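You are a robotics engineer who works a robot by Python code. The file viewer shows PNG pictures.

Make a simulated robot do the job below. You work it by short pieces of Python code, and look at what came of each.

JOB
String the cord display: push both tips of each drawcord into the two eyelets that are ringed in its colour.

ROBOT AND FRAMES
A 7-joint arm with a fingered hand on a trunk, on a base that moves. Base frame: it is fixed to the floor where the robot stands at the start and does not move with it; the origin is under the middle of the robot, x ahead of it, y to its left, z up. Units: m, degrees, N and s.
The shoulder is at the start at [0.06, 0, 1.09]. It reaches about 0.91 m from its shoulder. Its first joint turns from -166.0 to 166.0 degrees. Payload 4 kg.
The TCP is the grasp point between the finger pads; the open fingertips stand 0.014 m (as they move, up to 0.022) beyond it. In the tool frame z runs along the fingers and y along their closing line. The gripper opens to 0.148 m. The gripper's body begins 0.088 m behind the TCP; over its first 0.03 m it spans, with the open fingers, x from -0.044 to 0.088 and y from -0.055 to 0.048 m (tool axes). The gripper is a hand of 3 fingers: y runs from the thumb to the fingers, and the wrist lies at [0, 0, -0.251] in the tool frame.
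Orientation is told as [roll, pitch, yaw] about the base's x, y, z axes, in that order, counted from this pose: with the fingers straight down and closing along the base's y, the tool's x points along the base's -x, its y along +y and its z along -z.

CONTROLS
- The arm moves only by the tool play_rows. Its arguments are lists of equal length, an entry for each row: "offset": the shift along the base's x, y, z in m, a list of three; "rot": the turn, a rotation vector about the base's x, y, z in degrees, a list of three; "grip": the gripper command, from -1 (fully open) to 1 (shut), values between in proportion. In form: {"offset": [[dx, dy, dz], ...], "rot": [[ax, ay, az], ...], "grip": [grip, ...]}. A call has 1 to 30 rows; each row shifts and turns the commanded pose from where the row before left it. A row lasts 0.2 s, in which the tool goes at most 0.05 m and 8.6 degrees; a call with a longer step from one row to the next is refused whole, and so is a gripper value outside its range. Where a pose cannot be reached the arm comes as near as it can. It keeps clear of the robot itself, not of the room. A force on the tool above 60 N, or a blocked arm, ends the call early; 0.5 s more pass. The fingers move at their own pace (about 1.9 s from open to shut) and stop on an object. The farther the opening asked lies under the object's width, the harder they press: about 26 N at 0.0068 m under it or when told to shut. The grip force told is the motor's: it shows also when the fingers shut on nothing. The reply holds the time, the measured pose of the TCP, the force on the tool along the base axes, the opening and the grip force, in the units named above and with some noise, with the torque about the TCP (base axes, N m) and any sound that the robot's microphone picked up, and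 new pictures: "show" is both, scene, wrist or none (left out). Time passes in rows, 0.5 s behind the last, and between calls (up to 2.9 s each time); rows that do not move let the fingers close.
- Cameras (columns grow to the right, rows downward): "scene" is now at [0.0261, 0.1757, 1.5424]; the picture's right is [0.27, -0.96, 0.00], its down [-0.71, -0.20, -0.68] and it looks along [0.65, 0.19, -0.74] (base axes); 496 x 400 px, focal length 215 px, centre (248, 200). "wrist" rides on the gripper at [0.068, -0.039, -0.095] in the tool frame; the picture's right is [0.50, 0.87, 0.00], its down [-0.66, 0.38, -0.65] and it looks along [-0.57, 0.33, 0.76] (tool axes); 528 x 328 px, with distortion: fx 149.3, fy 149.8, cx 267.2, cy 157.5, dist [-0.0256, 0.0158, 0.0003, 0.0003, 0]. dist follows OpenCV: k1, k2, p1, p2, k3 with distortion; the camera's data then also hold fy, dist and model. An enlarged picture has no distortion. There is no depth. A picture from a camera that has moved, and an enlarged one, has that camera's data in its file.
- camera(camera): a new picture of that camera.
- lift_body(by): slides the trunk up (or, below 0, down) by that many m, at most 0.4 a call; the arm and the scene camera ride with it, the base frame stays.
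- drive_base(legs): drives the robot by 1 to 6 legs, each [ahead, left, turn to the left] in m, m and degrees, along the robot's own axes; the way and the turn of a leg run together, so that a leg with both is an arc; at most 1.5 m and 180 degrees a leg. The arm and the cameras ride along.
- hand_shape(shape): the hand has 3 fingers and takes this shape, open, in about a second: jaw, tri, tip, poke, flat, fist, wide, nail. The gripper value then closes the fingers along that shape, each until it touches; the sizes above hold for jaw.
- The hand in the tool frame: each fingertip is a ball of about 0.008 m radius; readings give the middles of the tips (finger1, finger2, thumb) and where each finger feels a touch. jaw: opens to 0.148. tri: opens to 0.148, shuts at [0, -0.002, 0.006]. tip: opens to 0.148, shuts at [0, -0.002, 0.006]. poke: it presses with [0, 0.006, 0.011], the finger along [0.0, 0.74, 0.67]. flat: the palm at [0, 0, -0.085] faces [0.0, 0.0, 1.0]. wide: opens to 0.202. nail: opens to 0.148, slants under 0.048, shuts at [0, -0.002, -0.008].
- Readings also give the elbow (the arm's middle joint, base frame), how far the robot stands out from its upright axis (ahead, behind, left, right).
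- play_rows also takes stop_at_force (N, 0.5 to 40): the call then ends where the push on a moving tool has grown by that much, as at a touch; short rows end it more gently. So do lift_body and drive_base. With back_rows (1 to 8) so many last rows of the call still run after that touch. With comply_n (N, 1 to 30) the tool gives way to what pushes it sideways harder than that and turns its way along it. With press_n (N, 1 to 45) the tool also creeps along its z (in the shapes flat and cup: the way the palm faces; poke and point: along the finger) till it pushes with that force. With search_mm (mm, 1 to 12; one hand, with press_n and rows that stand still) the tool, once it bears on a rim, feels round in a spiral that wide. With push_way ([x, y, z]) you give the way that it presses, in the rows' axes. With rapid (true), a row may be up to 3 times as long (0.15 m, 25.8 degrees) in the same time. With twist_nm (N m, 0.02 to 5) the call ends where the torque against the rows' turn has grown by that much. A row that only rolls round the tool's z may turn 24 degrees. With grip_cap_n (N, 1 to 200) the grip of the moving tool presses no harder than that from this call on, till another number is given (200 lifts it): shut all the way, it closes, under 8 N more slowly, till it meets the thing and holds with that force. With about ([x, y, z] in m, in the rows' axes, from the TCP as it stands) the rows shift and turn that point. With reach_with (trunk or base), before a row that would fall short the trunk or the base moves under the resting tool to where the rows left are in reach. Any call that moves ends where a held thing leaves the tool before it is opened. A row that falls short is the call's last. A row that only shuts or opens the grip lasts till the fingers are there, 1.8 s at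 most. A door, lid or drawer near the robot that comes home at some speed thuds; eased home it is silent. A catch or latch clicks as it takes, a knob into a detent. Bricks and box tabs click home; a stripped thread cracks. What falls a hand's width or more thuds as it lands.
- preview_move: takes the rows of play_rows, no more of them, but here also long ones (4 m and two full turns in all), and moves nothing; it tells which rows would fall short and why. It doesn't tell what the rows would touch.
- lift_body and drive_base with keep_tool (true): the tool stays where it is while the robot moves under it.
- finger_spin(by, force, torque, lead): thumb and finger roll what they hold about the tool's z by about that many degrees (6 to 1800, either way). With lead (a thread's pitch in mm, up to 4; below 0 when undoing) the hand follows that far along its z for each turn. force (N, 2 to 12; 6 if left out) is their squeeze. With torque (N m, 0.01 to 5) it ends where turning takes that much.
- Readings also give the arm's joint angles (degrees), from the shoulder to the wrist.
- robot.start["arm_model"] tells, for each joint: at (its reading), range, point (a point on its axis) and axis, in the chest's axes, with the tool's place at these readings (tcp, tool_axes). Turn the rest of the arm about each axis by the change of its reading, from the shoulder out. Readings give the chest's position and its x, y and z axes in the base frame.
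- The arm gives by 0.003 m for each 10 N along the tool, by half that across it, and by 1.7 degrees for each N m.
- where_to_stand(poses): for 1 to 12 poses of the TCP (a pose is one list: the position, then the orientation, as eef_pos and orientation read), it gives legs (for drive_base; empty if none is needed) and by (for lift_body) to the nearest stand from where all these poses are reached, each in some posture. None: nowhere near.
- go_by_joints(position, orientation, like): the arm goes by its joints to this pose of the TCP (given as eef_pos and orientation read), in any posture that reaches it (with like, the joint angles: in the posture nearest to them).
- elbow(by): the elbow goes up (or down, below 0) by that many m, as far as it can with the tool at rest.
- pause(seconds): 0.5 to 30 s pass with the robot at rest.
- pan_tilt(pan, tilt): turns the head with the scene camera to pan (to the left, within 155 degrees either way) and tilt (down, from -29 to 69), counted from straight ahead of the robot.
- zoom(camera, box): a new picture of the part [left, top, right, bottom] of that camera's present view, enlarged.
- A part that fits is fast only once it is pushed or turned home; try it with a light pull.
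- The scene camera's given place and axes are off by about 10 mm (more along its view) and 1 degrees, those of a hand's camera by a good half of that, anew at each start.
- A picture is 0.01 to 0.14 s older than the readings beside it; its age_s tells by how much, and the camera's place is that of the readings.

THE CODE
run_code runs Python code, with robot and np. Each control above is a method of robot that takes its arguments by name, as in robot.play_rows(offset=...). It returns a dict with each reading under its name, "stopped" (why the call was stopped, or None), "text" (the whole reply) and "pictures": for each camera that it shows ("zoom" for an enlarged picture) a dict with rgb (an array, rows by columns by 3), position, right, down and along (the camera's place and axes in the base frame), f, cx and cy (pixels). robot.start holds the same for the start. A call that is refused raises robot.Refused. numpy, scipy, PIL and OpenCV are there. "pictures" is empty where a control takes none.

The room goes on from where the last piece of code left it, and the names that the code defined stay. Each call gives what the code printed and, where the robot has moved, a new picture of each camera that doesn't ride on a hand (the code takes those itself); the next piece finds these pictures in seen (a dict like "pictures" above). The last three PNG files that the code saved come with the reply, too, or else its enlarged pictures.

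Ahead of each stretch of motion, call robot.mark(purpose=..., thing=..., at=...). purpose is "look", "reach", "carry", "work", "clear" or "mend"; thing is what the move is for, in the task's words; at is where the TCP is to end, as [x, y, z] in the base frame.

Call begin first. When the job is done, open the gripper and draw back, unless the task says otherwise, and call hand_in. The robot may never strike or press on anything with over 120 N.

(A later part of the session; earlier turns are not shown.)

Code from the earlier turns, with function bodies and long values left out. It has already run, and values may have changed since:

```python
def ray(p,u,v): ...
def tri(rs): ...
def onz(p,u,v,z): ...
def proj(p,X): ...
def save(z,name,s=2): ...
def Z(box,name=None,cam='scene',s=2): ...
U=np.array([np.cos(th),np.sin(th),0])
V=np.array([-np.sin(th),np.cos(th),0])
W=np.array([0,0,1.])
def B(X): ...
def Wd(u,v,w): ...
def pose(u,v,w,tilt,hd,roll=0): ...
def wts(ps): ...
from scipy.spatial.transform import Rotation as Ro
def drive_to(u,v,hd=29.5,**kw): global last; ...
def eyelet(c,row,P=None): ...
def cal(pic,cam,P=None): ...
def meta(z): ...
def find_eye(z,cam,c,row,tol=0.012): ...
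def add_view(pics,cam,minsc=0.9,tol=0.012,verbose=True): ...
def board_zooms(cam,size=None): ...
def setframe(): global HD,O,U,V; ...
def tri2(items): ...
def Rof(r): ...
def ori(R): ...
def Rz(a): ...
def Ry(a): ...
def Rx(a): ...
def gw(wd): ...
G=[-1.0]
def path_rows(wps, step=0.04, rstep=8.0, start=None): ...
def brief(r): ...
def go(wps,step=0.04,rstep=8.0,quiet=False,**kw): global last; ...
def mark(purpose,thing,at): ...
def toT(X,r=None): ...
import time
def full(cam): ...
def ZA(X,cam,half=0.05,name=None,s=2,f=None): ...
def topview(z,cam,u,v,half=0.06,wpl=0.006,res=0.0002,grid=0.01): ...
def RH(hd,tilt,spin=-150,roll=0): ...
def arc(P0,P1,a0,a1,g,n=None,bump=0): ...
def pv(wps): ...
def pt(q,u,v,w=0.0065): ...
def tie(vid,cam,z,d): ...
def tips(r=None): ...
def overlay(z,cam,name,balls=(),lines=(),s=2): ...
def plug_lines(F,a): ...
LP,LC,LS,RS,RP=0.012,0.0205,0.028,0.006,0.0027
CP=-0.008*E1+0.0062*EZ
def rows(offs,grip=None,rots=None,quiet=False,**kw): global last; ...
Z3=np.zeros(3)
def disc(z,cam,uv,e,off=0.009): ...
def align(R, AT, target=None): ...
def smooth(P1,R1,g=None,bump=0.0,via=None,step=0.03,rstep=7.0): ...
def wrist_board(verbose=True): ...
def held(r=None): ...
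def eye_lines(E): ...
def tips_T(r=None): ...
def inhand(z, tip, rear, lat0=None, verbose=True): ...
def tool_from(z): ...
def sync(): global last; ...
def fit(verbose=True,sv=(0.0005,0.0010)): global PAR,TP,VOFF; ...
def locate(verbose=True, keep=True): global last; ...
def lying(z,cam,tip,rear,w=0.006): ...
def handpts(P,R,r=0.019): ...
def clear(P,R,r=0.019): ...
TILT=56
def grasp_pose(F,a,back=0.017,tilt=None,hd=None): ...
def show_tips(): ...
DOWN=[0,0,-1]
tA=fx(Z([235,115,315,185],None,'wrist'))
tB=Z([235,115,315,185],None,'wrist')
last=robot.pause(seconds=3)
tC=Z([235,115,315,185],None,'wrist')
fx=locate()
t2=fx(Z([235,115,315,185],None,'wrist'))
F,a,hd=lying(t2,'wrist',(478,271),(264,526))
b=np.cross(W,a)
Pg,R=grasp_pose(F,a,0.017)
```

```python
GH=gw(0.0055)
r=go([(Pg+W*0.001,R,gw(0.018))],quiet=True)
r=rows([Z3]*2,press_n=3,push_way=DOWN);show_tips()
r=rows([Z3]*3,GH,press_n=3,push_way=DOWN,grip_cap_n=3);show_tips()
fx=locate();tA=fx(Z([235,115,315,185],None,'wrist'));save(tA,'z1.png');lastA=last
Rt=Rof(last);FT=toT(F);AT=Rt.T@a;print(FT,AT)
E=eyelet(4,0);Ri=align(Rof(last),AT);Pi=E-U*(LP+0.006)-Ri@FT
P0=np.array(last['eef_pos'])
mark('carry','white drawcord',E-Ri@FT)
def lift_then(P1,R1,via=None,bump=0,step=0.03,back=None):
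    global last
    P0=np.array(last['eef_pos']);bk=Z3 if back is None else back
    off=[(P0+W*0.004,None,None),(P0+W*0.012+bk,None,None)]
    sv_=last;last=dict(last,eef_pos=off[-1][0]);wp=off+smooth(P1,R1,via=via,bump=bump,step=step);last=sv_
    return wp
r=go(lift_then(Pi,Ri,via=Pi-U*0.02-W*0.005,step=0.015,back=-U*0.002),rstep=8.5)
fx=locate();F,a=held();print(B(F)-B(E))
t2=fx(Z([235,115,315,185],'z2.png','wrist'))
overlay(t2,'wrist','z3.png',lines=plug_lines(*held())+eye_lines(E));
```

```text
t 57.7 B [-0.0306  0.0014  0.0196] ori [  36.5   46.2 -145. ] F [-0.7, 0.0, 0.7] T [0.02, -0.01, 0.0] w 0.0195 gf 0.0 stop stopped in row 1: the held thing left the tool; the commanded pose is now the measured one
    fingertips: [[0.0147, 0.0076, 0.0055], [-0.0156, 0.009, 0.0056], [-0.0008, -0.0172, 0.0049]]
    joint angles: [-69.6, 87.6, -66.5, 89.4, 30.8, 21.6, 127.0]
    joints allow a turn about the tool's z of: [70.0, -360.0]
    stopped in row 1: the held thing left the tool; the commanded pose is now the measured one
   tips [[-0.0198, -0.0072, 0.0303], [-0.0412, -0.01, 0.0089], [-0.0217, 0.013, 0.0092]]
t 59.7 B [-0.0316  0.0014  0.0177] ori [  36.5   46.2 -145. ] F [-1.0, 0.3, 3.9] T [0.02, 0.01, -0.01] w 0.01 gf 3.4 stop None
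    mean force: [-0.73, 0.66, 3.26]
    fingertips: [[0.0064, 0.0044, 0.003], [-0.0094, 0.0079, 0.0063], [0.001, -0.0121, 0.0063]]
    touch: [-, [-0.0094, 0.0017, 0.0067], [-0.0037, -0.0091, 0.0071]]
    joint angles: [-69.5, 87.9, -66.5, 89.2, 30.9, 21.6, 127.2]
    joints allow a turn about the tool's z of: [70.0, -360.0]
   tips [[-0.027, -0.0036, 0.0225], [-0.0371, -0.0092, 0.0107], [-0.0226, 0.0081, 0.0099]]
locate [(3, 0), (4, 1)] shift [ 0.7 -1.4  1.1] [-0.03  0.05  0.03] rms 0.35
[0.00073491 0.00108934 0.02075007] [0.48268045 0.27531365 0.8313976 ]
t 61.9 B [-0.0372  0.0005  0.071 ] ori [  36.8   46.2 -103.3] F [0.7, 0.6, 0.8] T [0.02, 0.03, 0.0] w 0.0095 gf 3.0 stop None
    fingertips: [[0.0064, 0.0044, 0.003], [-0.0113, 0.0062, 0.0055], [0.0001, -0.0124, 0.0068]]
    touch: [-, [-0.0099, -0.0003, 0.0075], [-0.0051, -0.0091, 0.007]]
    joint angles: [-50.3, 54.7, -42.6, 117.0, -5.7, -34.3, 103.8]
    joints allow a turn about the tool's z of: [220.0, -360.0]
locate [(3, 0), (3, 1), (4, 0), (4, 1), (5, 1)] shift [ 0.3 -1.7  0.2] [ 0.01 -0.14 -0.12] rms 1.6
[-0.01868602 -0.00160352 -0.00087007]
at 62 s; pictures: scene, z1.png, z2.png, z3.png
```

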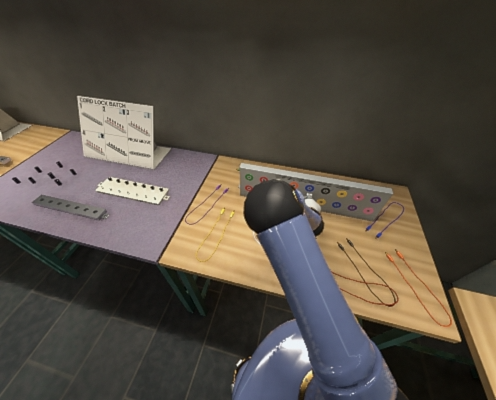

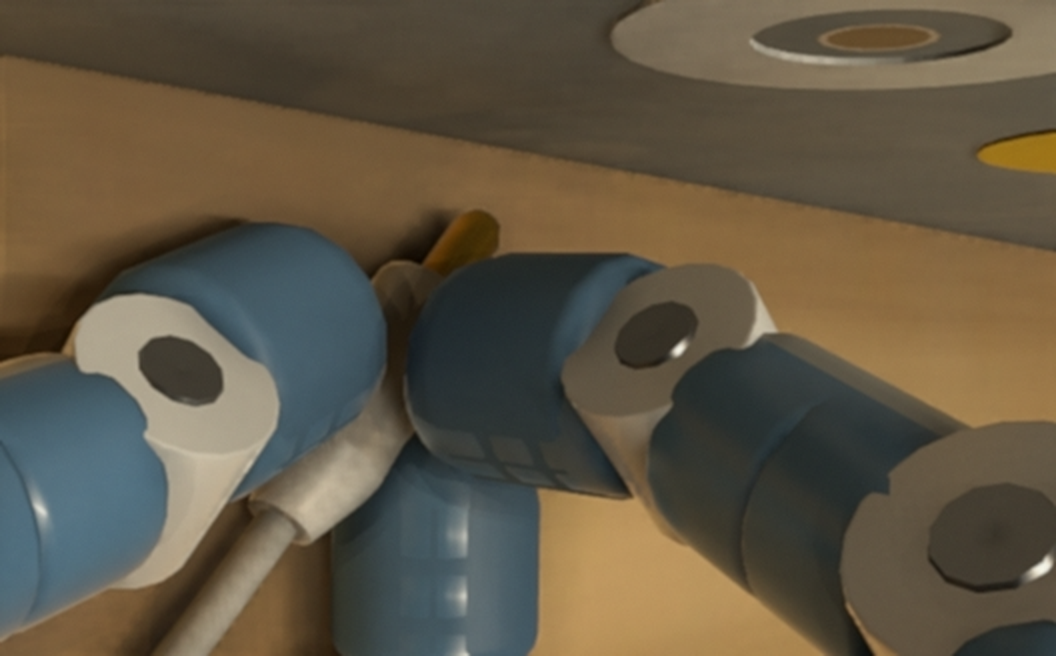

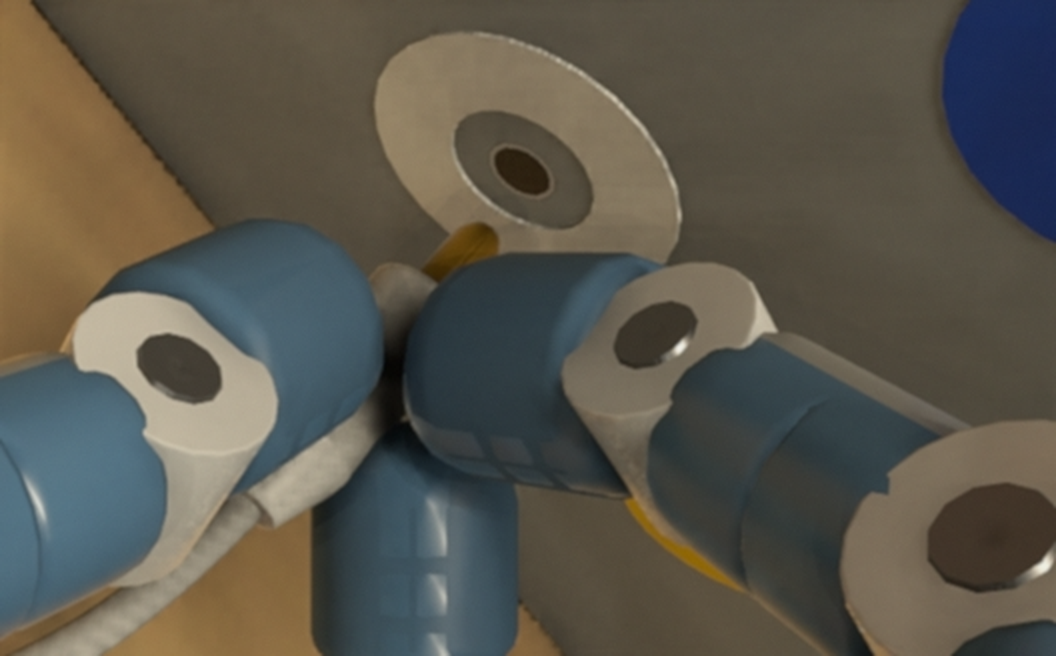

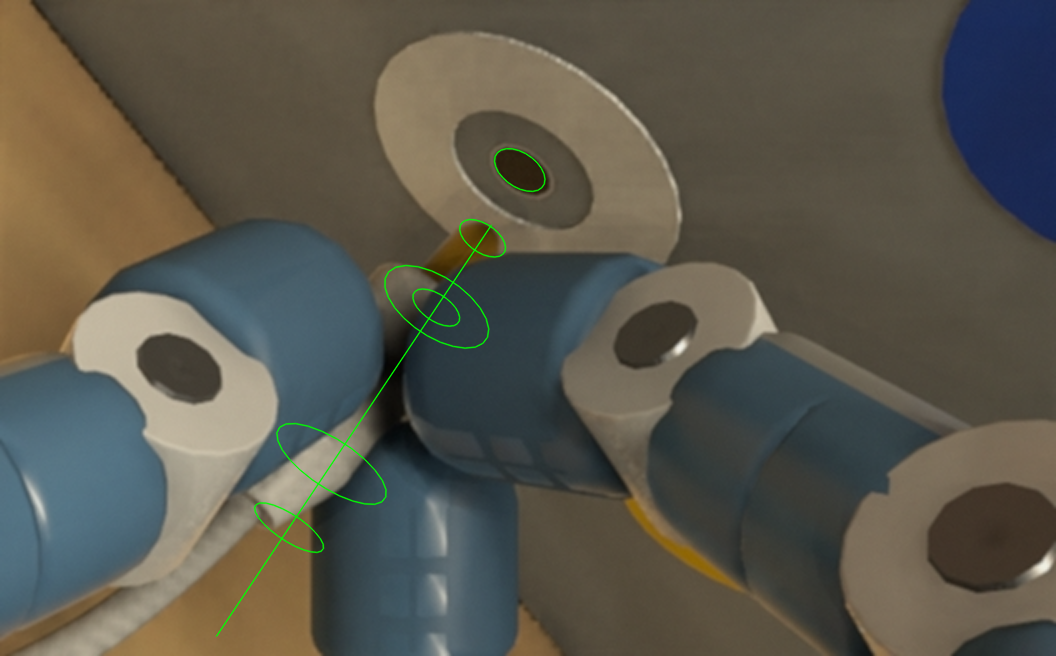

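```python
t0=time.time();fit(sv=(0.0007,0.0015));print(time.time()-t0)
print({v:(o*1000).round(1).tolist() for v,o in VOFF.items() if v>=7})
cur=last
last=lastA;print(lying(tA,'wrist',(477,233),(274,522)));F1,a1=inhand(tA,(477,233),(274,522))
last=cur;fx=locate(keep=False);t2=fx(Z([235,115,315,185],None,'wrist'))
FT,AT=inhand(t2,(476,245),(250,503));E=eyelet(4,0)
F,a=held();print(B(F+LP*a)-B(E),'hd',np.degrees(np.arctan2(a@V,a@U)),'pitch',np.degrees(np.arcsin(a[2])))
overlay(t2,'wrist','z3.png',[(t,0.008) for t in tips()],lines=plug_lines(*held())+eye_lines(E));
```

```text
board [0.7178 0.4881 0.86  ] 30.84 [0.06199 0.06495] sd [0.4 0.3 0.5 1.3 0.1 0.1]
scene [-11.1  -4.5  18.9] [-0.65  0.82 -0.18] sd [1.1 1.2 1.3 1.5 1.4 1.3]
wrist [ 2.1 -6.3 -2.7] [ 0.41  0.69 -0.2 ] sd [0.4 0.4 0.6 1.  0.8 1. ]
rms mm 0.060239946236925135 tie 0.49574587526610864
views {16: [0.3, -1.1, -0.5, 0.3, 0.1, 0.1], 17: [-0.5, -0.1, 0.6, -0.0, -0.2, -0.3], 18: [1.0, -0.5, -0.0, 0.1, 0.4, -0.3], 19: [0.1, 0.3, 0.5, -0.3, 0.8, 1.1]}
16.821852922439575
{7: [-0.7, -0.6, -1.0, -0.0, 0.2, -0.8], 8: [-0.4, 0.2, -0.2, 0.0, -0.2, 0.4], 9: [-0.3, 0.5, -0.3, -0.6, -0.0, 0.5], 10: [-0.3, 0.2, -0.1, -0.4, -0.7, -0.2], 11: [0.6, 0.1, 0.0, -0.1, 0.1, 0.3], 12: [0.1, -0.6, 0.3, -0.3, 0.3, -0.2], 13: [-0.1, 0.6, -0.2, -0.4, -0.4, -0.2], 14: [0.2, 0.1, -0.1, -0.0, 0.2, -0.0], 15: [0.1, 0.1, -0.1, -0.0, 0.2, -0.1], 16: [0.3, -1.1, -0.5, 0.3, 0.1, 0.1], 17: [-0.5, -0.1, 0.6, -0.0, -0.2, -0.3], 18: [1.0, -0.5, -0.0, 0.1, 0.4, -0.3], 19: [0.1, 0.3, 0.5, -0.3, 0.8, 1.1]}
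F [-0.0163 -0.0139  0.006 ] hd -42.8 len 0.0387
(array([0.71097792, 0.4678371 , 0.806     ]), array([ 0.9783863 , -0.20678551,  0.        ]), np.float64(-42.77099728164953))
FT [0.0016 0.0007 0.0205] AT [0.542 0.278 0.793] pitch 52.5 yaw 1.7 tips [[-0.0102, -0.0005, 0.0154], [-0.0152, -0.0113, 0.0039], [-0.0152, 0.0113, 0.0031]]
locate [(3, 0), (3, 1), (4, 0), (4, 1), (5, 1)] shift [ 0.1 -0.8 -0.3] [ 0.06 -0.08 -0.12] rms 0.38
FT [-0.0004  0.0012  0.0224] AT [0.511 0.372 0.775] pitch 51.0 yaw -3.8 tips [[-0.0103, -0.0001, 0.0181], [-0.0168, -0.0109, 0.0053], [-0.0169, 0.0109, 0.0049]]
[-0.00608898 -0.00232765 -0.00222732] hd -3.992073546369829 pitch 5.281386210722905
at 62 s; pictures: z3.png
```

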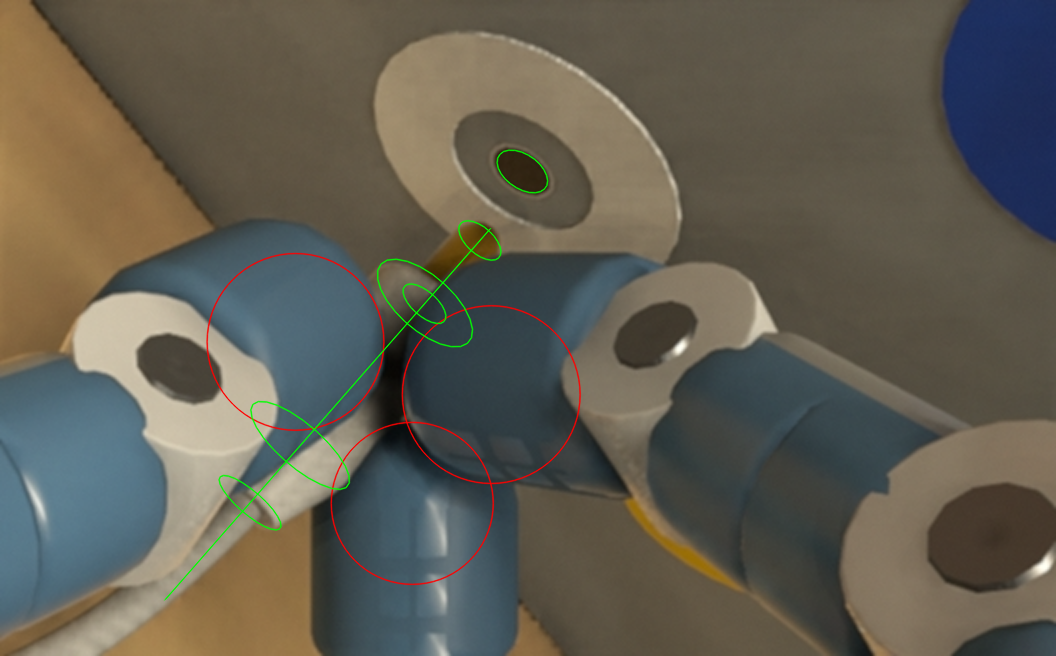

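```python
LP=0.0128;LS=0.0283
FT,AT=inhand(t2,(476,245),(250,503))
F,a=held();print(B(F+LP*a)-B(E),'hd',np.degrees(np.arctan2(a@V,a@U)),'pitch',np.degrees(np.arcsin(a[2])))
Ri=align(Rof(last),AT);Pi=E-U*(LP+0.002)-Ri@FT
mark('work','white drawcord',E-Ri@FT)
r=go([(Pi,Ri,None,0.003),(None,None,None)])
fx=locate();F,a=held();print(B(F+LP*a)-B(E))
t2=fx(Z([235,115,315,185],'z2.png','wrist'))
overlay(t2,'wrist','z3.png',lines=plug_lines(*held())+eye_lines(E));
```

```text
FT [-0.0012  0.0013  0.0229] AT [0.465 0.378 0.8  ] pitch 53.5 yaw -5.5 tips [[-0.0113, 0.0001, 0.0184], [-0.0168, -0.0109, 0.0053], [-0.0175, 0.0109, 0.005]]
[-0.00515728 -0.00325768 -0.00350345] hd -5.6150923105763475 pitch 2.719487578174297
t 63.4 B [-0.0318  0.0016  0.0749] ori [  33.7   44.5 -100. ] F [-0.2, 0.9, 0.0] T [-0.03, -0.03, -0.02] w 0.0102 gf 3.2 stop None
    fingertips: [[0.0064, 0.0044, 0.003], [-0.0113, 0.0062, 0.0055], [-0.0012, -0.0116, 0.0056]]
    touch: [-, [-0.0103, 0.0004, 0.0084], [-0.005, -0.009, 0.0069]]
    joint angles: [-44.1, 50.7, -39.1, 115.8, -17.5, -34.1, 104.5]
    joints allow a turn about the tool's z of: [230.0, -360.0]
locate [(3, 0), (3, 1), (4, 1), (5, 0)] shift [-0.1  0.2  0.4] [-0.03 -0.02 -0.06] rms 0.24
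[-0.00115024  0.00078553  0.00077004]
at 63 s; pictures: scene, z2.png, z3.png
```

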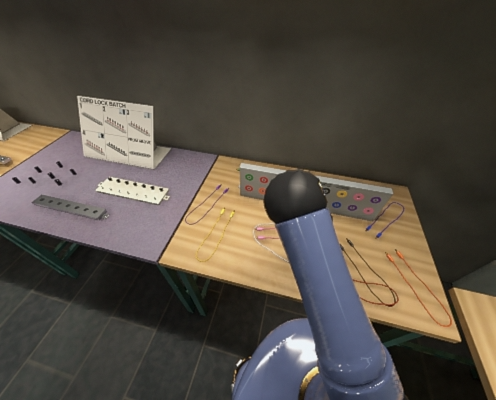

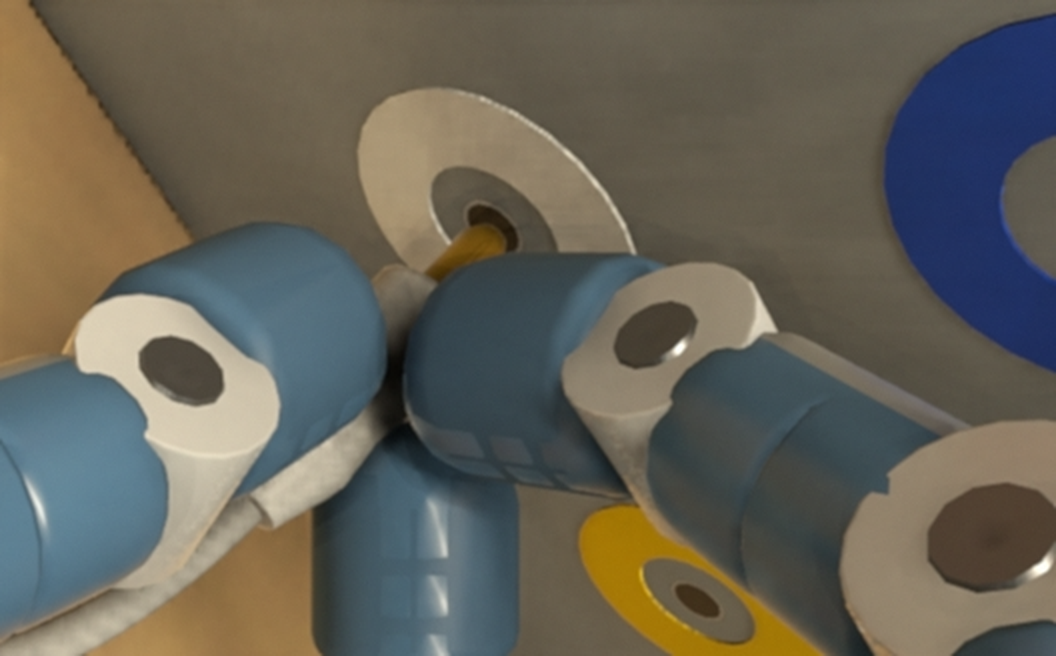

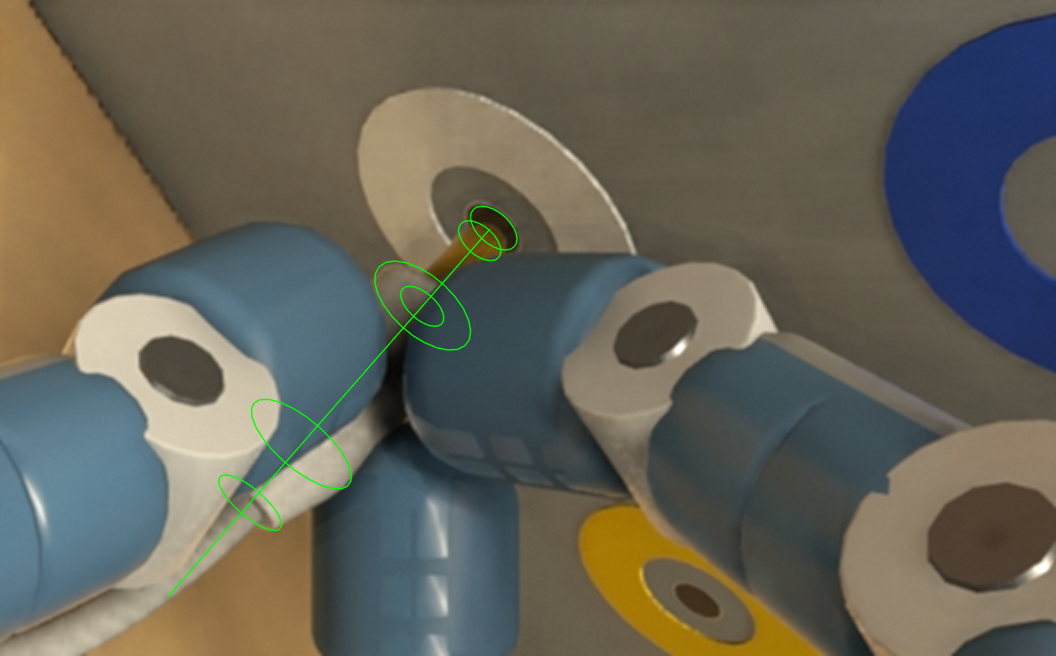

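```python
FT,AT=inhand(t2,(481,246),(251,504));F,a=held();d=E-(F+LP*a);print(B(F+LP*a)-B(E))
d-=U*(d@U)
r=rows([d,Z3,U*0.001,U*0.001,U*0.001,Z3,Z3])
fx=locate();F,a=held();print(B(F+LP*a)-B(E))
t2=fx(Z([235,115,315,185],'z2.png','wrist'))
overlay(t2,'wrist','z3.png',lines=plug_lines(*held())+eye_lines(E));
```

```text
FT [-0.0014  0.0019  0.0234] AT [0.49  0.383 0.783] pitch 51.8 yaw -5.0 tips [[-0.0112, 0.0008, 0.0189], [-0.0172, -0.0102, 0.006], [-0.019, 0.0102, 0.0058]]
[-0.0007213   0.00032175  0.00096596]
t 64.9 B [-0.0305  0.0011  0.0738] ori [  33.7   44.6 -100.1] F [0.7, 0.0, 0.1] T [0.02, 0.0, -0.02] w 0.0103 gf 3.0 stop None
    mean force: [-0.26, -0.2, -0.09]
    fingertips: [[0.0064, 0.0044, 0.003], [-0.0113, 0.0062, 0.0055], [0.0006, -0.0122, 0.0052]]
    touch: [-, [-0.0094, -0.0002, 0.0078], [-0.005, -0.0092, 0.0063]]
    joint angles: [-43.7, 51.2, -38.8, 115.3, -17.4, -34.1, 104.5]
    joints allow a turn about the tool's z of: [230.0, -360.0]
locate [(3, 0), (3, 1), (4, 1), (5, 0)] shift [-0.3 -1.7  0.7] [-0.06 -0.04 -0.07] rms 0.24
[ 1.62905586e-03  7.03034401e-05 -1.47234341e-03]
at 65 s; pictures: scene, z2.png, z3.png
```

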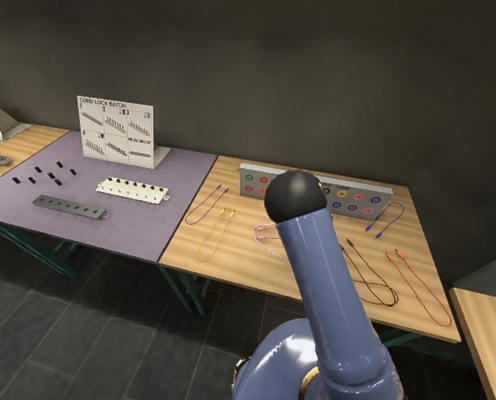

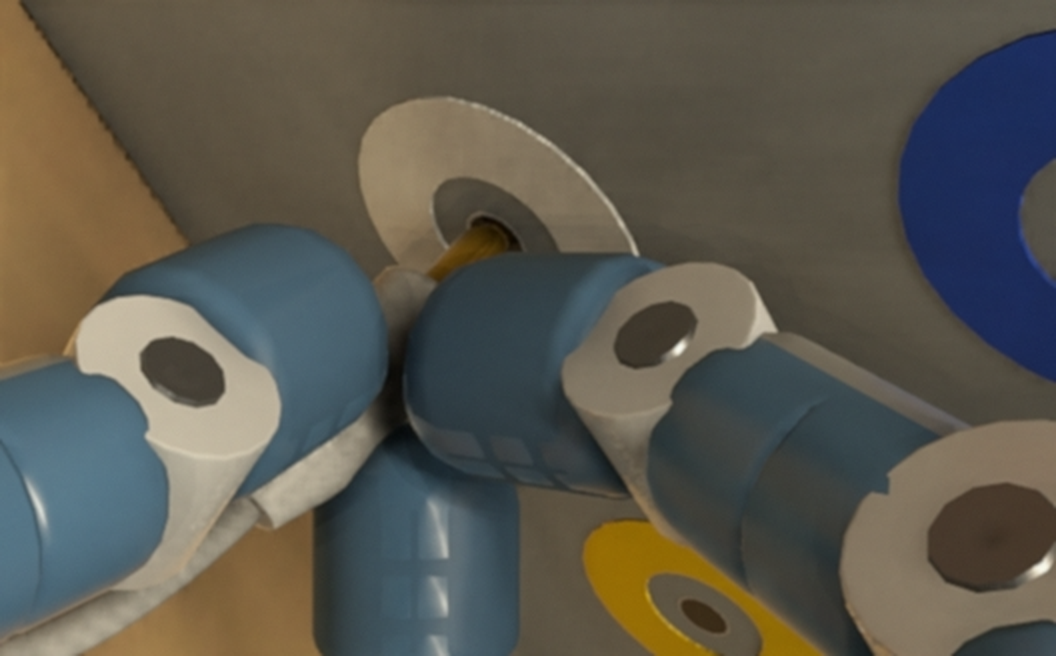

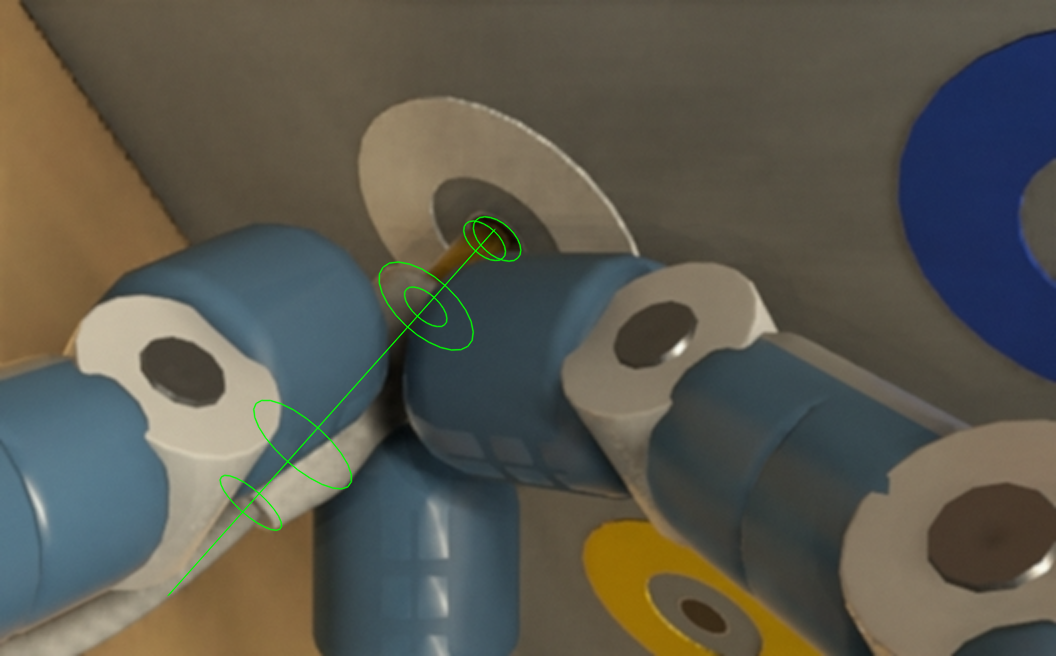

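```python
r=rows([U*0.001+W*0.0004,U*0.001,U*0.001,Z3,Z3])
fx=locate();F,a=held();print(B(F+LP*a)-B(E))
t2=fx(Z([235,115,315,185],'z2.png','wrist'))
overlay(t2,'wrist','z3.png',lines=plug_lines(*held())+eye_lines(E));
```

```text
t 69.1 B [-0.0266  0.0023  0.0735] ori [  33.7   44.6 -100. ] F [-0.9, -0.3, 0.2] T [0.05, -0.01, 0.02] w 0.0065 gf 3.5 stop stopped in row 4: the held thing left the tool; the commanded pose is now the measured one
    fingertips: [[0.0078, 0.0038, 0.0047], [-0.0064, 0.0033, 0.0048], [-0.0003, -0.0104, 0.0062]]
    joint angles: [-43.4, 51.2, -38.6, 114.7, -17.7, -33.6, 104.6]
    joints allow a turn about the tool's z of: [230.0, -360.0]
    stopped in row 4: the held thing left the tool; the commanded pose is now the measured one
locate [(3, 0), (3, 1), (4, 1), (5, 0)] shift [-0.4 -0.4  0.9] [-0.02 -0.02 -0.09] rms 0.26
[ 0.00437756  0.0003981  -0.00060505]
at 69 s; pictures: scene, z2.png, z3.png
```

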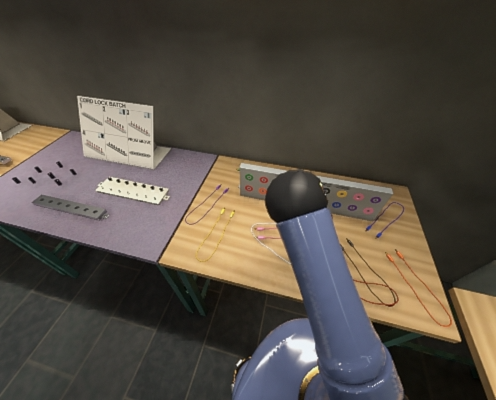

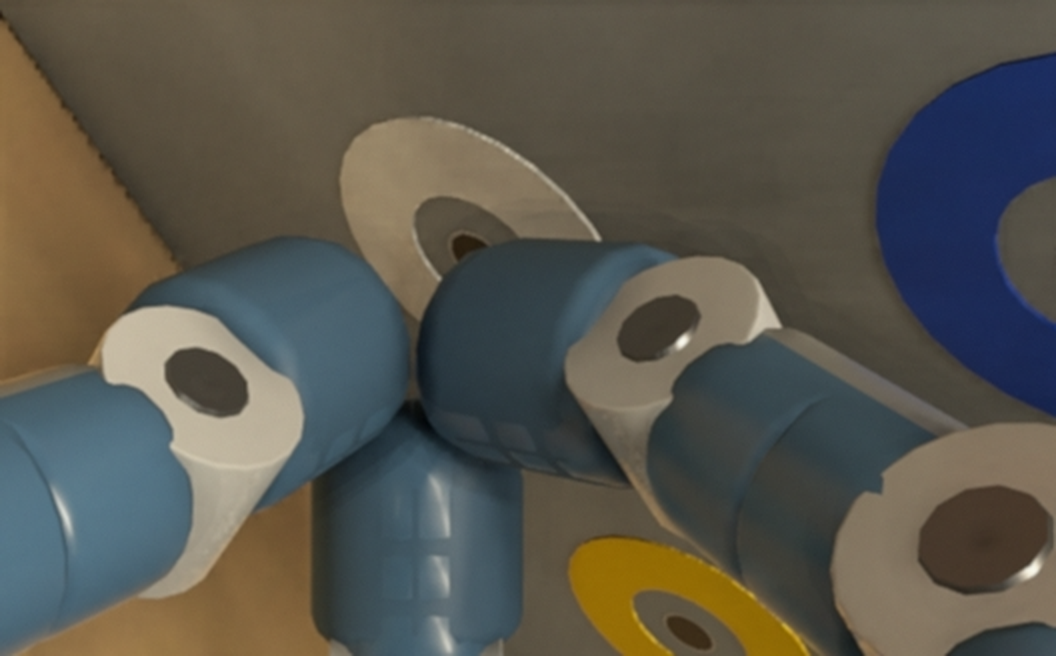

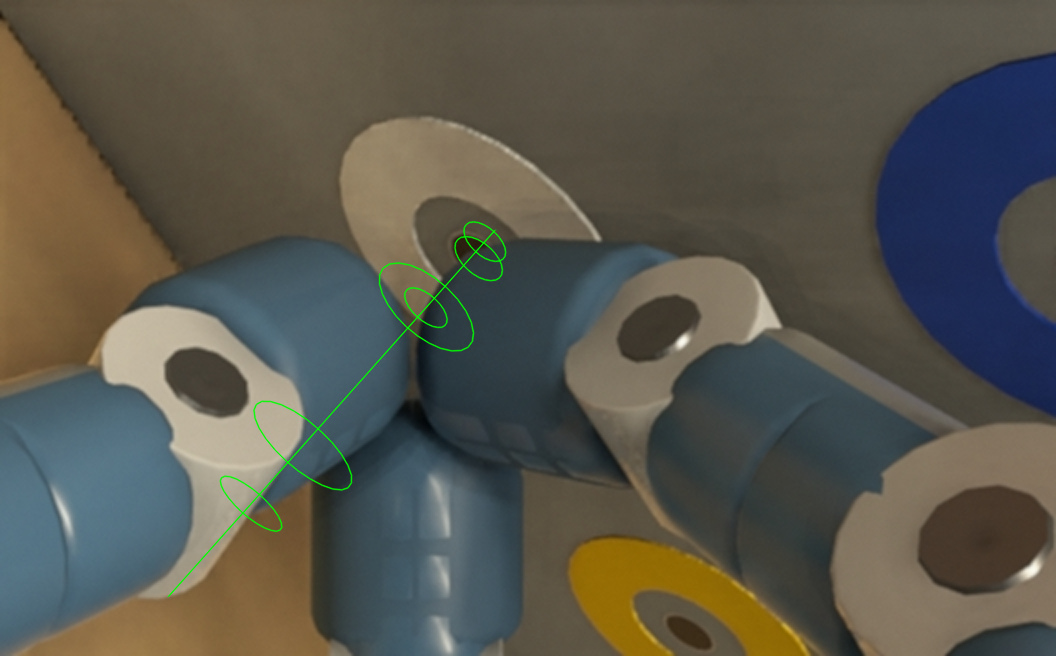

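```python
R=RH(-25,55);P=Wd(-0.06,0.02,0.045)-R@CP
mark('mend','white drawcord',P)
r=go([(np.array(last['eef_pos'])-U*0.015,None,None)]+smooth(P,R,gw(0.024))[1:],rstep=8.5,quiet=True);fx=locate()
t2=fx(Z([190,110,330,210],None,'wrist'));save(t2,'z1.png')
def edge_lines(uf=0.001,wt=0.175,th_=0.026):
    vs=np.linspace(-0.291,0.291,40)
    return [np.array([Wd(u,v,w) for v in vs]) for u,w in((uf,wt),(uf+th_,wt),(uf,0))]
t3=fx(Z([60,0,528,230],None,'wrist'));overlay(t3,'wrist','z2.png',lines=edge_lines())
t4=Z([325,165,400,225]);overlay(t4,'scene','z3.png',lines=edge_lines());
```

```text
locate [(3, 0), (4, 0), (4, 1), (5, 0), (5, 1), (6, 0)] shift [ 0.2 -0.  -0.5] [ 0.    0.07 -0.11] rms 0.39
at 71 s; pictures: scene, z1.png, z2.png, z3.png
```

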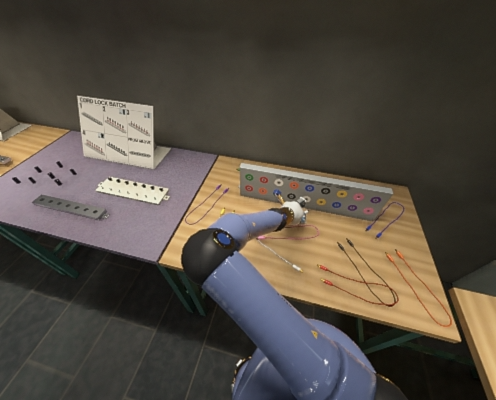

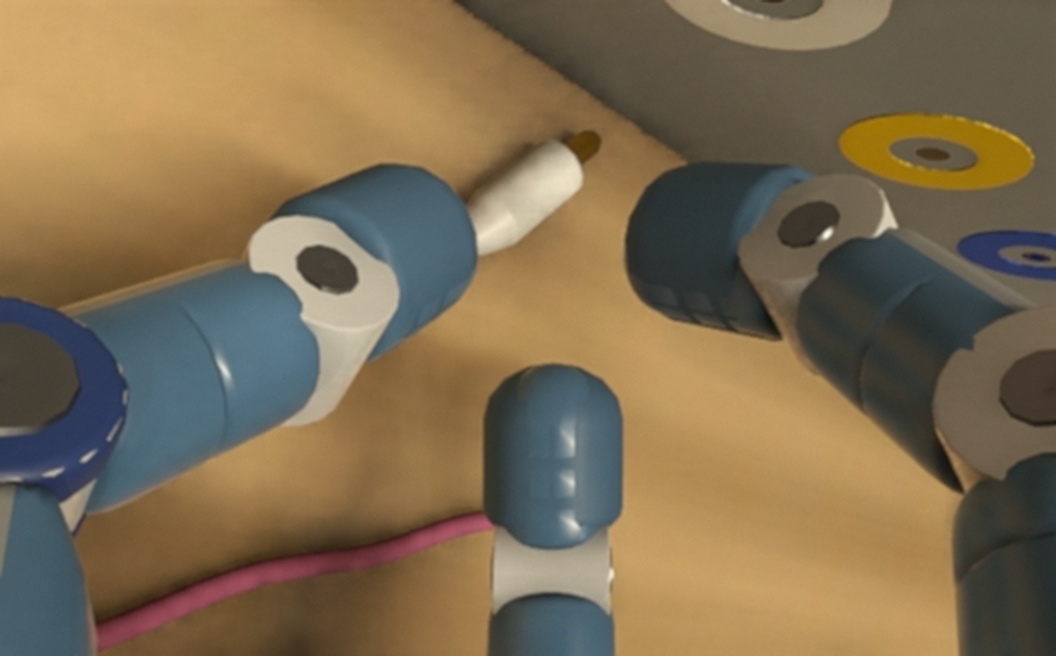

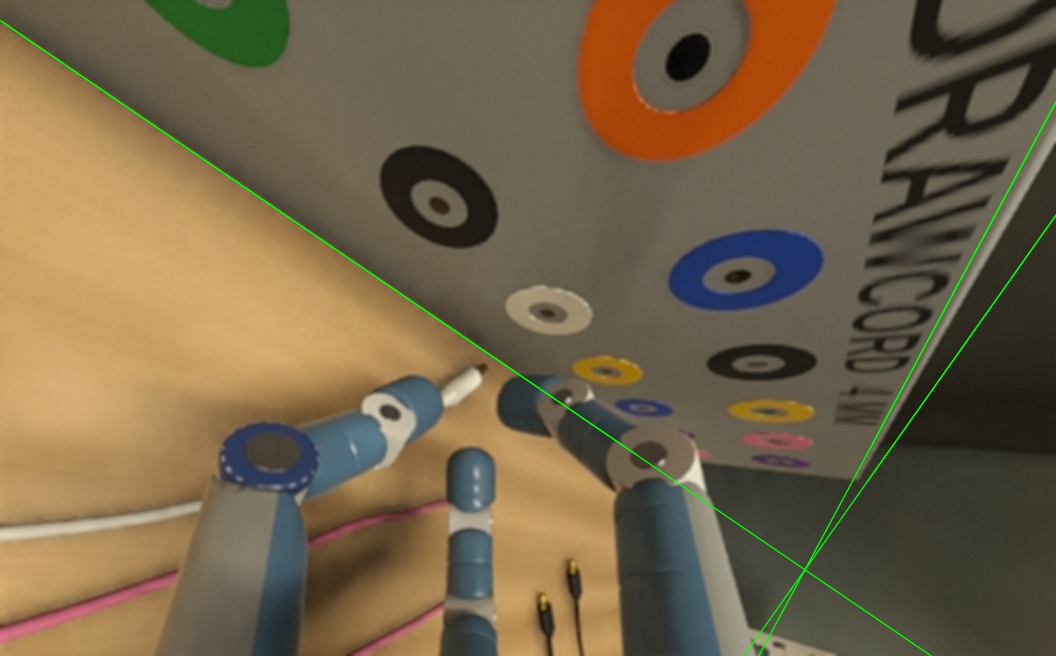

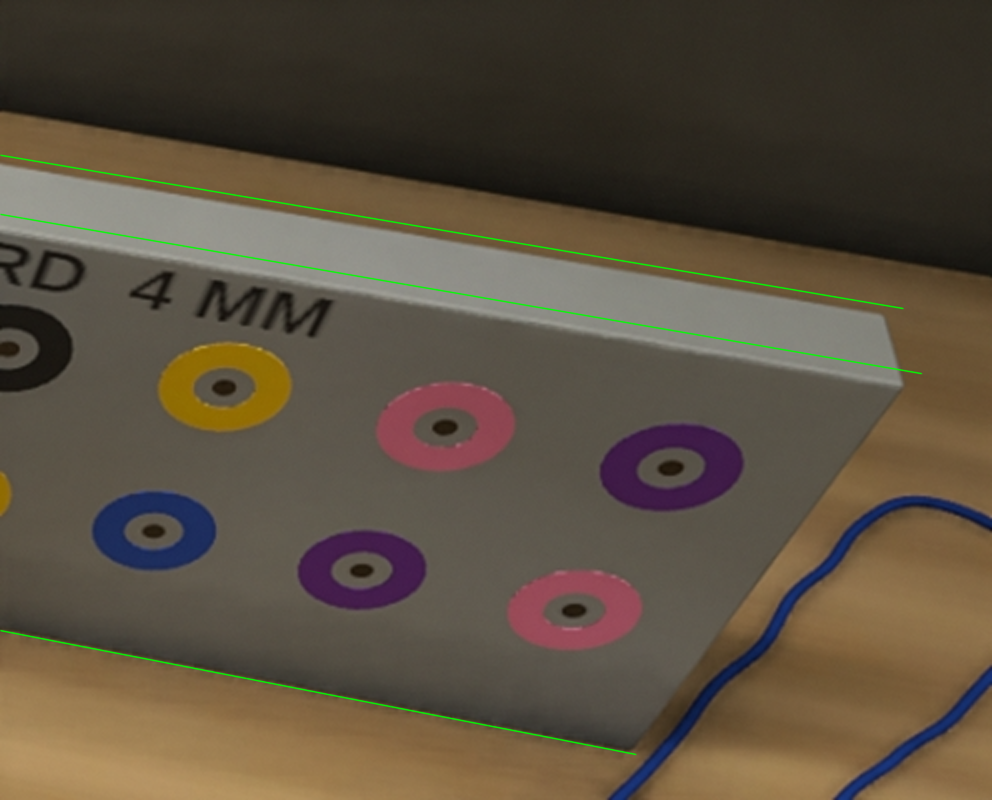

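```python
def onu(z,cam,uv,u):
    o,d=ray(cal(z,cam),uv[0]/2,uv[1]/2);t=(u-B(o)[0])/(d@U);return B(o+t*d)
print(onu(t4,'scene',(902,385),0.001),onu(t4,'scene',(0,230),0.001),onu(t4,'scene',(633,752),0.001))
t3=fx(Z([400,0,528,130],None,'wrist'));overlay(t3,'wrist','z2.png',lines=edge_lines(wt=0.170))
t5=Z([365,180,400,208]);overlay(t5,'scene','z3.png',lines=edge_lines(wt=0.170,th_=0.028));
F,a,hd=lying(t2,'wrist',(587,143),(472,238))
```

```text
[ 0.001      -0.28846401  0.16980816] [ 0.001      -0.04742545  0.16923782] [ 0.001      -0.28973948  0.00087635]
F [-0.0198 -0.0162  0.006 ] hd -37.8 len 0.0357
at 71 s; pictures: z2.png, z3.png
```

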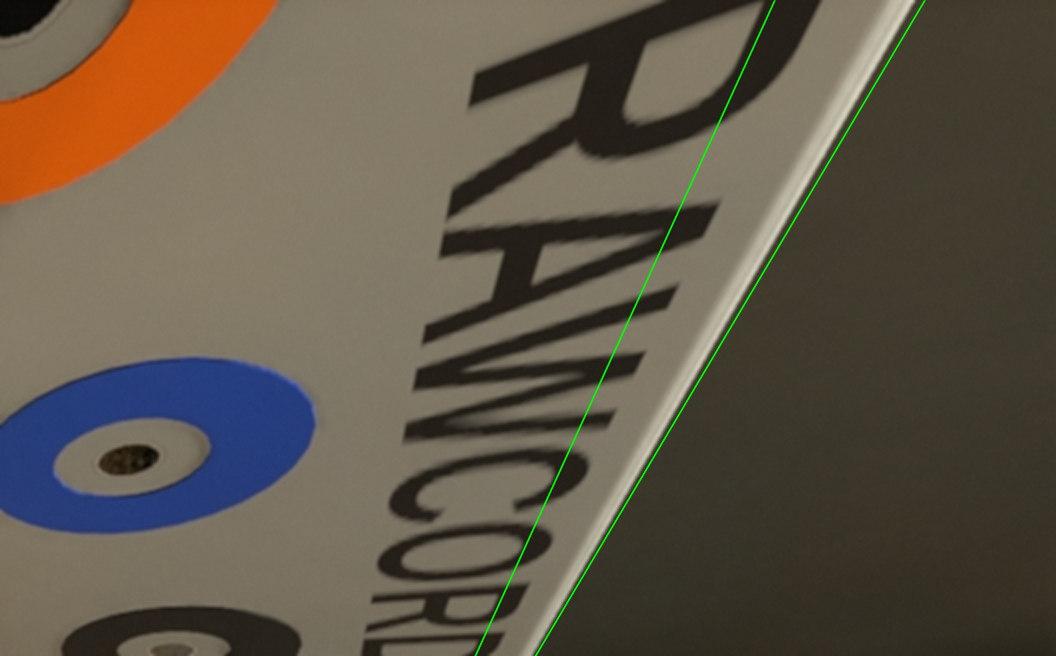

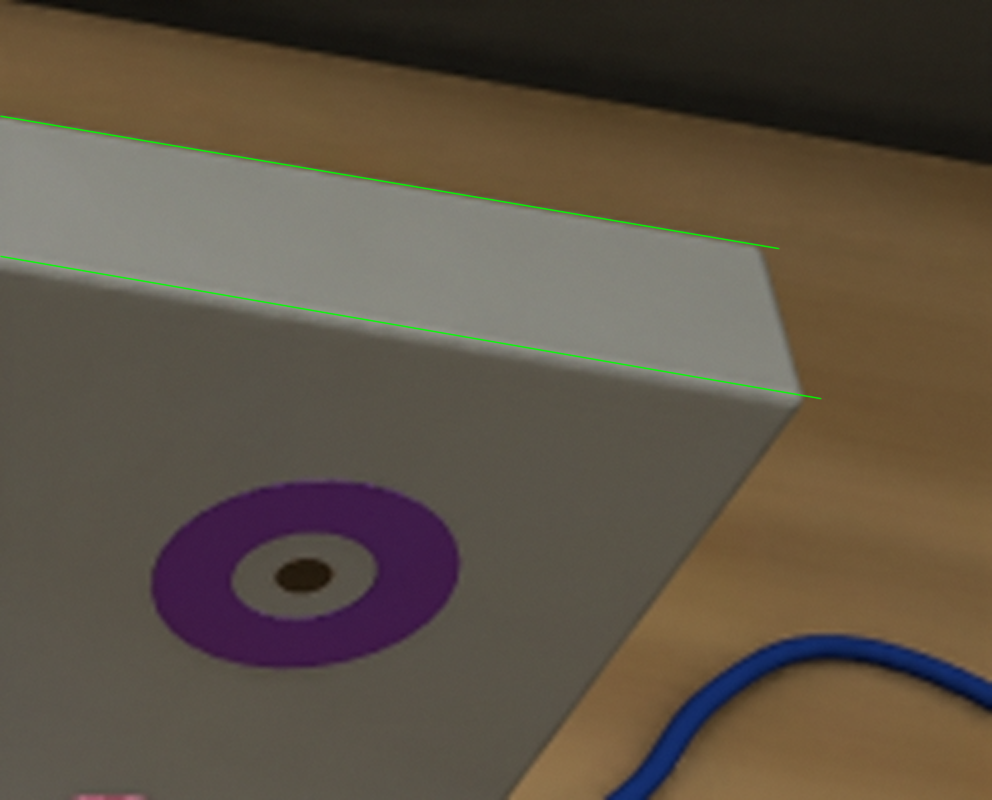

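```python
D45=(-U+W)/np.sqrt(2)
FT0=np.array([0.0003,0.001,0.0215]);AT0=np.array([0.49,0.283,0.824]);AT0/=np.linalg.norm(AT0)
def edge_pose(v,side,gap=0.0,FT_=None,AT_=None):
    # side=+1: pin to the left, -1: pin to the right; the pinch (17 mm behind the sleeve's front) at v
    FT_=FT0 if FT_ is None else FT_;AT_=AT0 if AT_ is None else AT_
    R=RH(90*side,TILT,roll=-45*side)
    a=R@AT_;t=side*V;ax=np.cross(a,t);s=np.linalg.norm(ax)
    if s>1e-6: R=Ro.from_rotvec(ax/s*np.arctan2(s,a@t)).as_matrix()@R
    C=Wd(0.001,v,0.170)+D45*(0.006+gap)
    return C-R@(FT_-0.017*AT_),R
def pinch(quiet=False):
    g=G[0]
    r=rows([Z3]*6,[g,g,g,GH,GH,GH],press_n=3,push_way=DOWN,grip_cap_n=3,quiet=quiet)
    return r
Pg,R=grasp_pose(F,a,0.0165);print(clear(Pg,R))
mark('mend','white drawcord',Pg)
r=go(smooth(Pg+W*0.016,R,gw(0.022))+[(Pg+W*0.005,R,None,0.008),(Pg+W*0.0025,R,gw(0.019))],rstep=8.5,quiet=True);show_tips()
r=pinch();show_tips()
tA=Z([235,115,315,185],'z1.png','wrist')
Pe,Re=edge_pose(0.03,-1,0.008)
wp=lift_then(Pe,Re,via=Wd(-0.09,0.03,0.16),back=-U*0.004);pv(wp)
print([min(clear(w_[0],Rof(last) if w_[1] is None else w_[1],0.012).items(),key=lambda x:x[1]) for w_ in wp])
```

```text
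{'f1tip': np.float64(0.011), 'f1dip': np.float64(0.013), 'thtip': np.float64(0.013), 'cam': np.float64(0.017)}
   tips [[-0.0202, -0.0171, 0.0351], [-0.0419, -0.0208, 0.0129], [-0.0231, 0.0042, 0.0124]]
t 75.0 B [-0.0329 -0.0065  0.0197] ori [  37.    46.2 -140.9] F [0.1, 0.5, 2.3] T [-0.01, -0.02, -0.01] w 0.0065 gf 2.9 stop None
    mean force: [0.05, 0.07, 1.15]
    fingertips: [[0.0058, 0.0034, 0.0037], [-0.0096, 0.0079, 0.0055], [0.0002, -0.0112, 0.0062]]
    touch: [-, [-0.0077, 0.0026, 0.0083], [-0.0043, -0.0069, 0.0066]]
    joint angles: [-69.8, 86.0, -64.9, 93.9, 34.9, 14.8, 119.5]
    joints allow a turn about the tool's z of: [80.0, -360.0]
   tips [[-0.0276, -0.0108, 0.0233], [-0.0384, -0.0171, 0.013], [-0.0252, -0.0001, 0.0118]]
would fall short: row 12 (row 12: joint 7 at its end (1 is at the shoulder); short by 0.005 m and 2.0 degrees; another posture of the arm reaches the last pose; with reach_with the robot looks for a place from which the rows are in reach)
fingertips at the last pose, as now bent (base frame): [[0.69, 0.499, 0.989], [0.687, 0.502, 0.974], [0.7, 0.511, 0.988]]
[('f1tip', np.float64(0.013)), ('f1tip', np.float64(0.017)), ('thtip', np.float64(0.024)), ('thtip', np.float64(0.029)), ('thtip', np.float64(0.032)), ('thdip', np.float64(0.033)), ('thdip', np.float64(0.033)), ('thdip', np.float64(0.03)), ('thdip', np.float64(0.024)), ('thdip', np.float64(0.014)), ('thdip', np.float64(0.008)), ('thtip', np.float64(0.005))]
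at 75 s; pictures: scene, z1.png
```

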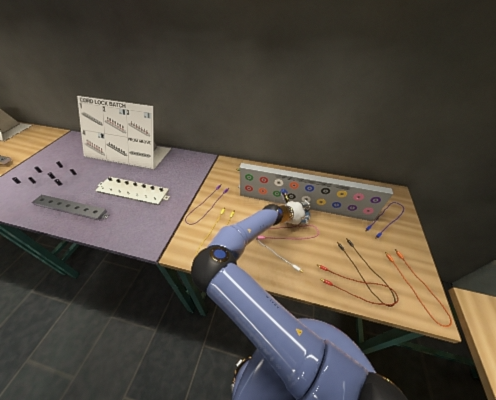

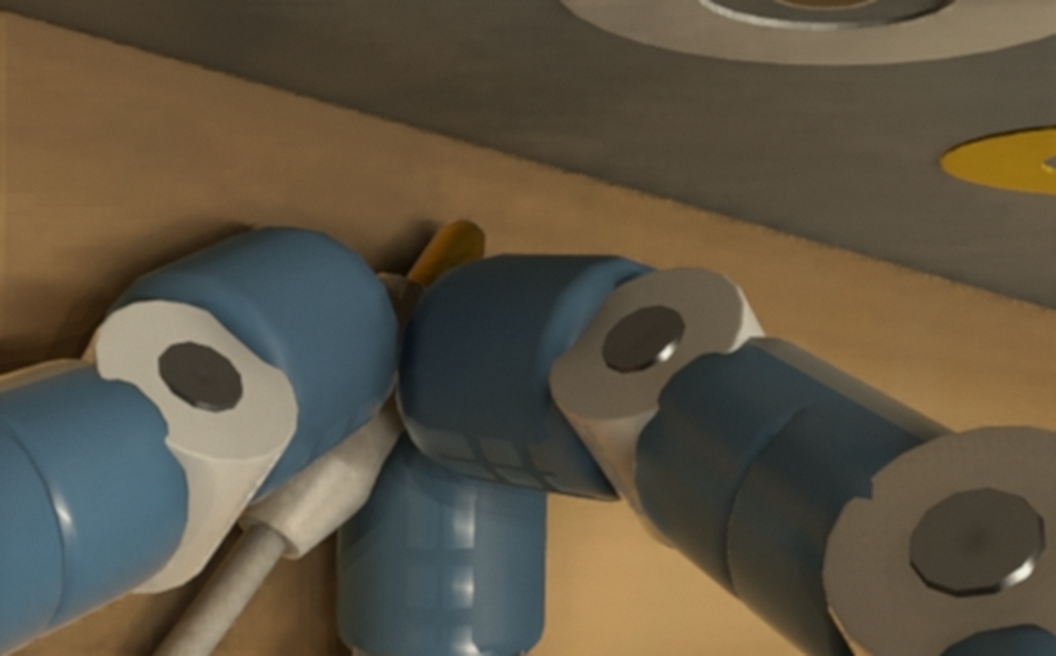

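```python
def pinch(quiet=False):
    for i in range(3):
        r=rows([Z3]*2,press_n=3.5,push_way=DOWN,quiet=True)
        if r['wrist_force'][2]>2.0 or r.get('mean force',[0,0,0])[2]>1.8: break
    if not quiet: print('down',i,r['wrist_force'],r.get('mean force'));show_tips()
    return rows([Z3]*3,GH,press_n=3.5,push_way=DOWN,grip_cap_n=3,quiet=quiet)
r=rows([-W*0.001],gw(0.019),quiet=True)
r=pinch();show_tips();print(r.keys())
tA=Z([235,115,315,185],'z1.png','wrist')
Pe,Re=edge_pose(0.05,1,0.008)
wp=lift_then(Pe,Re,via=Wd(-0.10,0.02,0.14),back=-U*0.004);pv(wp)
print([min(clear(w_[0],Rof(last) if w_[1] is None else w_[1],0.012).items(),key=lambda x:x[1]) for w_ in wp])
```

```text
down 0 [0.7, 0.9, 2.0] [0.66, -0.77, 3.93]
   tips [[-0.0246, -0.0124, 0.0245], [-0.0406, -0.0151, 0.0083], [-0.0248, 0.0056, 0.0081]]
t 77.5 B [-0.0328 -0.0057  0.0163] ori [  37.    46.3 -140.9] F [0.4, 2.0, 3.5] T [0.08, -0.01, 0.0] w 0.0197 gf 3.2 stop None
    mean force: [0.47, 0.79, 2.77]
    fingertips: [[0.0109, 0.006, 0.0044], [-0.0117, 0.009, 0.0031], [0.0002, -0.0151, 0.0039]]
    touch: [-, [-0.0106, 0.002, 0.0063], [-0.0046, -0.0142, 0.0129]]
    joint angles: [-69.8, 86.2, -64.7, 93.9, 35.1, 14.4, 119.5]
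    joints allow a turn about the tool's z of: [80.0, -360.0]
   tips [[-0.0243, -0.012, 0.0242], [-0.0416, -0.0161, 0.0099], [-0.0253, 0.0052, 0.008]]
dict_keys(['stopped', 'text', 't', 'eef_pos', 'orientation', 'wrist_force', 'mean force', 'torque', 'grip_width', 'grip_force', 'shape', 'fingertips', 'touch', 'joint angles', 'elbow', "joints allow a turn about the tool's z of", 'trunk travel left (down, up)', 'robot x, y, heading', 'stands out', 'chest position', 'chest axes', 'head pan, tilt', 'pictures'])
every row is in reach
fingertips at the last pose, as now bent (base frame): [[0.668, 0.526, 0.993], [0.691, 0.527, 0.991], [0.676, 0.517, 0.972]]
[('f1tip', np.float64(0.013)), ('f1tip', np.float64(0.017)), ('f1tip', np.float64(0.021)), ('f1tip', np.float64(0.025)), ('f1tip', np.float64(0.029)), ('f1tip', np.float64(0.033)), ('f1tip', np.float64(0.036)), ('f1tip', np.float64(0.039)), ('f1tip', np.float64(0.042)), ('f1tip', np.float64(0.044)), ('f1tip', np.float64(0.046)), ('f2tip', np.float64(0.045)), ('f2tip', np.float64(0.043)), ('f2tip', np.float64(0.039)), ('f2tip', np.float64(0.035)), ('f2tip', np.float64(0.03)), ('f2tip', np.float64(0.023)), ('f2dip', np.float64(0.014)), ('f2dip', np.float64(0.008)), ('f2tip', np.float64(0.004)), ('f2tip', np.float64(0.004))]
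at 77 s; pictures: scene, z1.png
```

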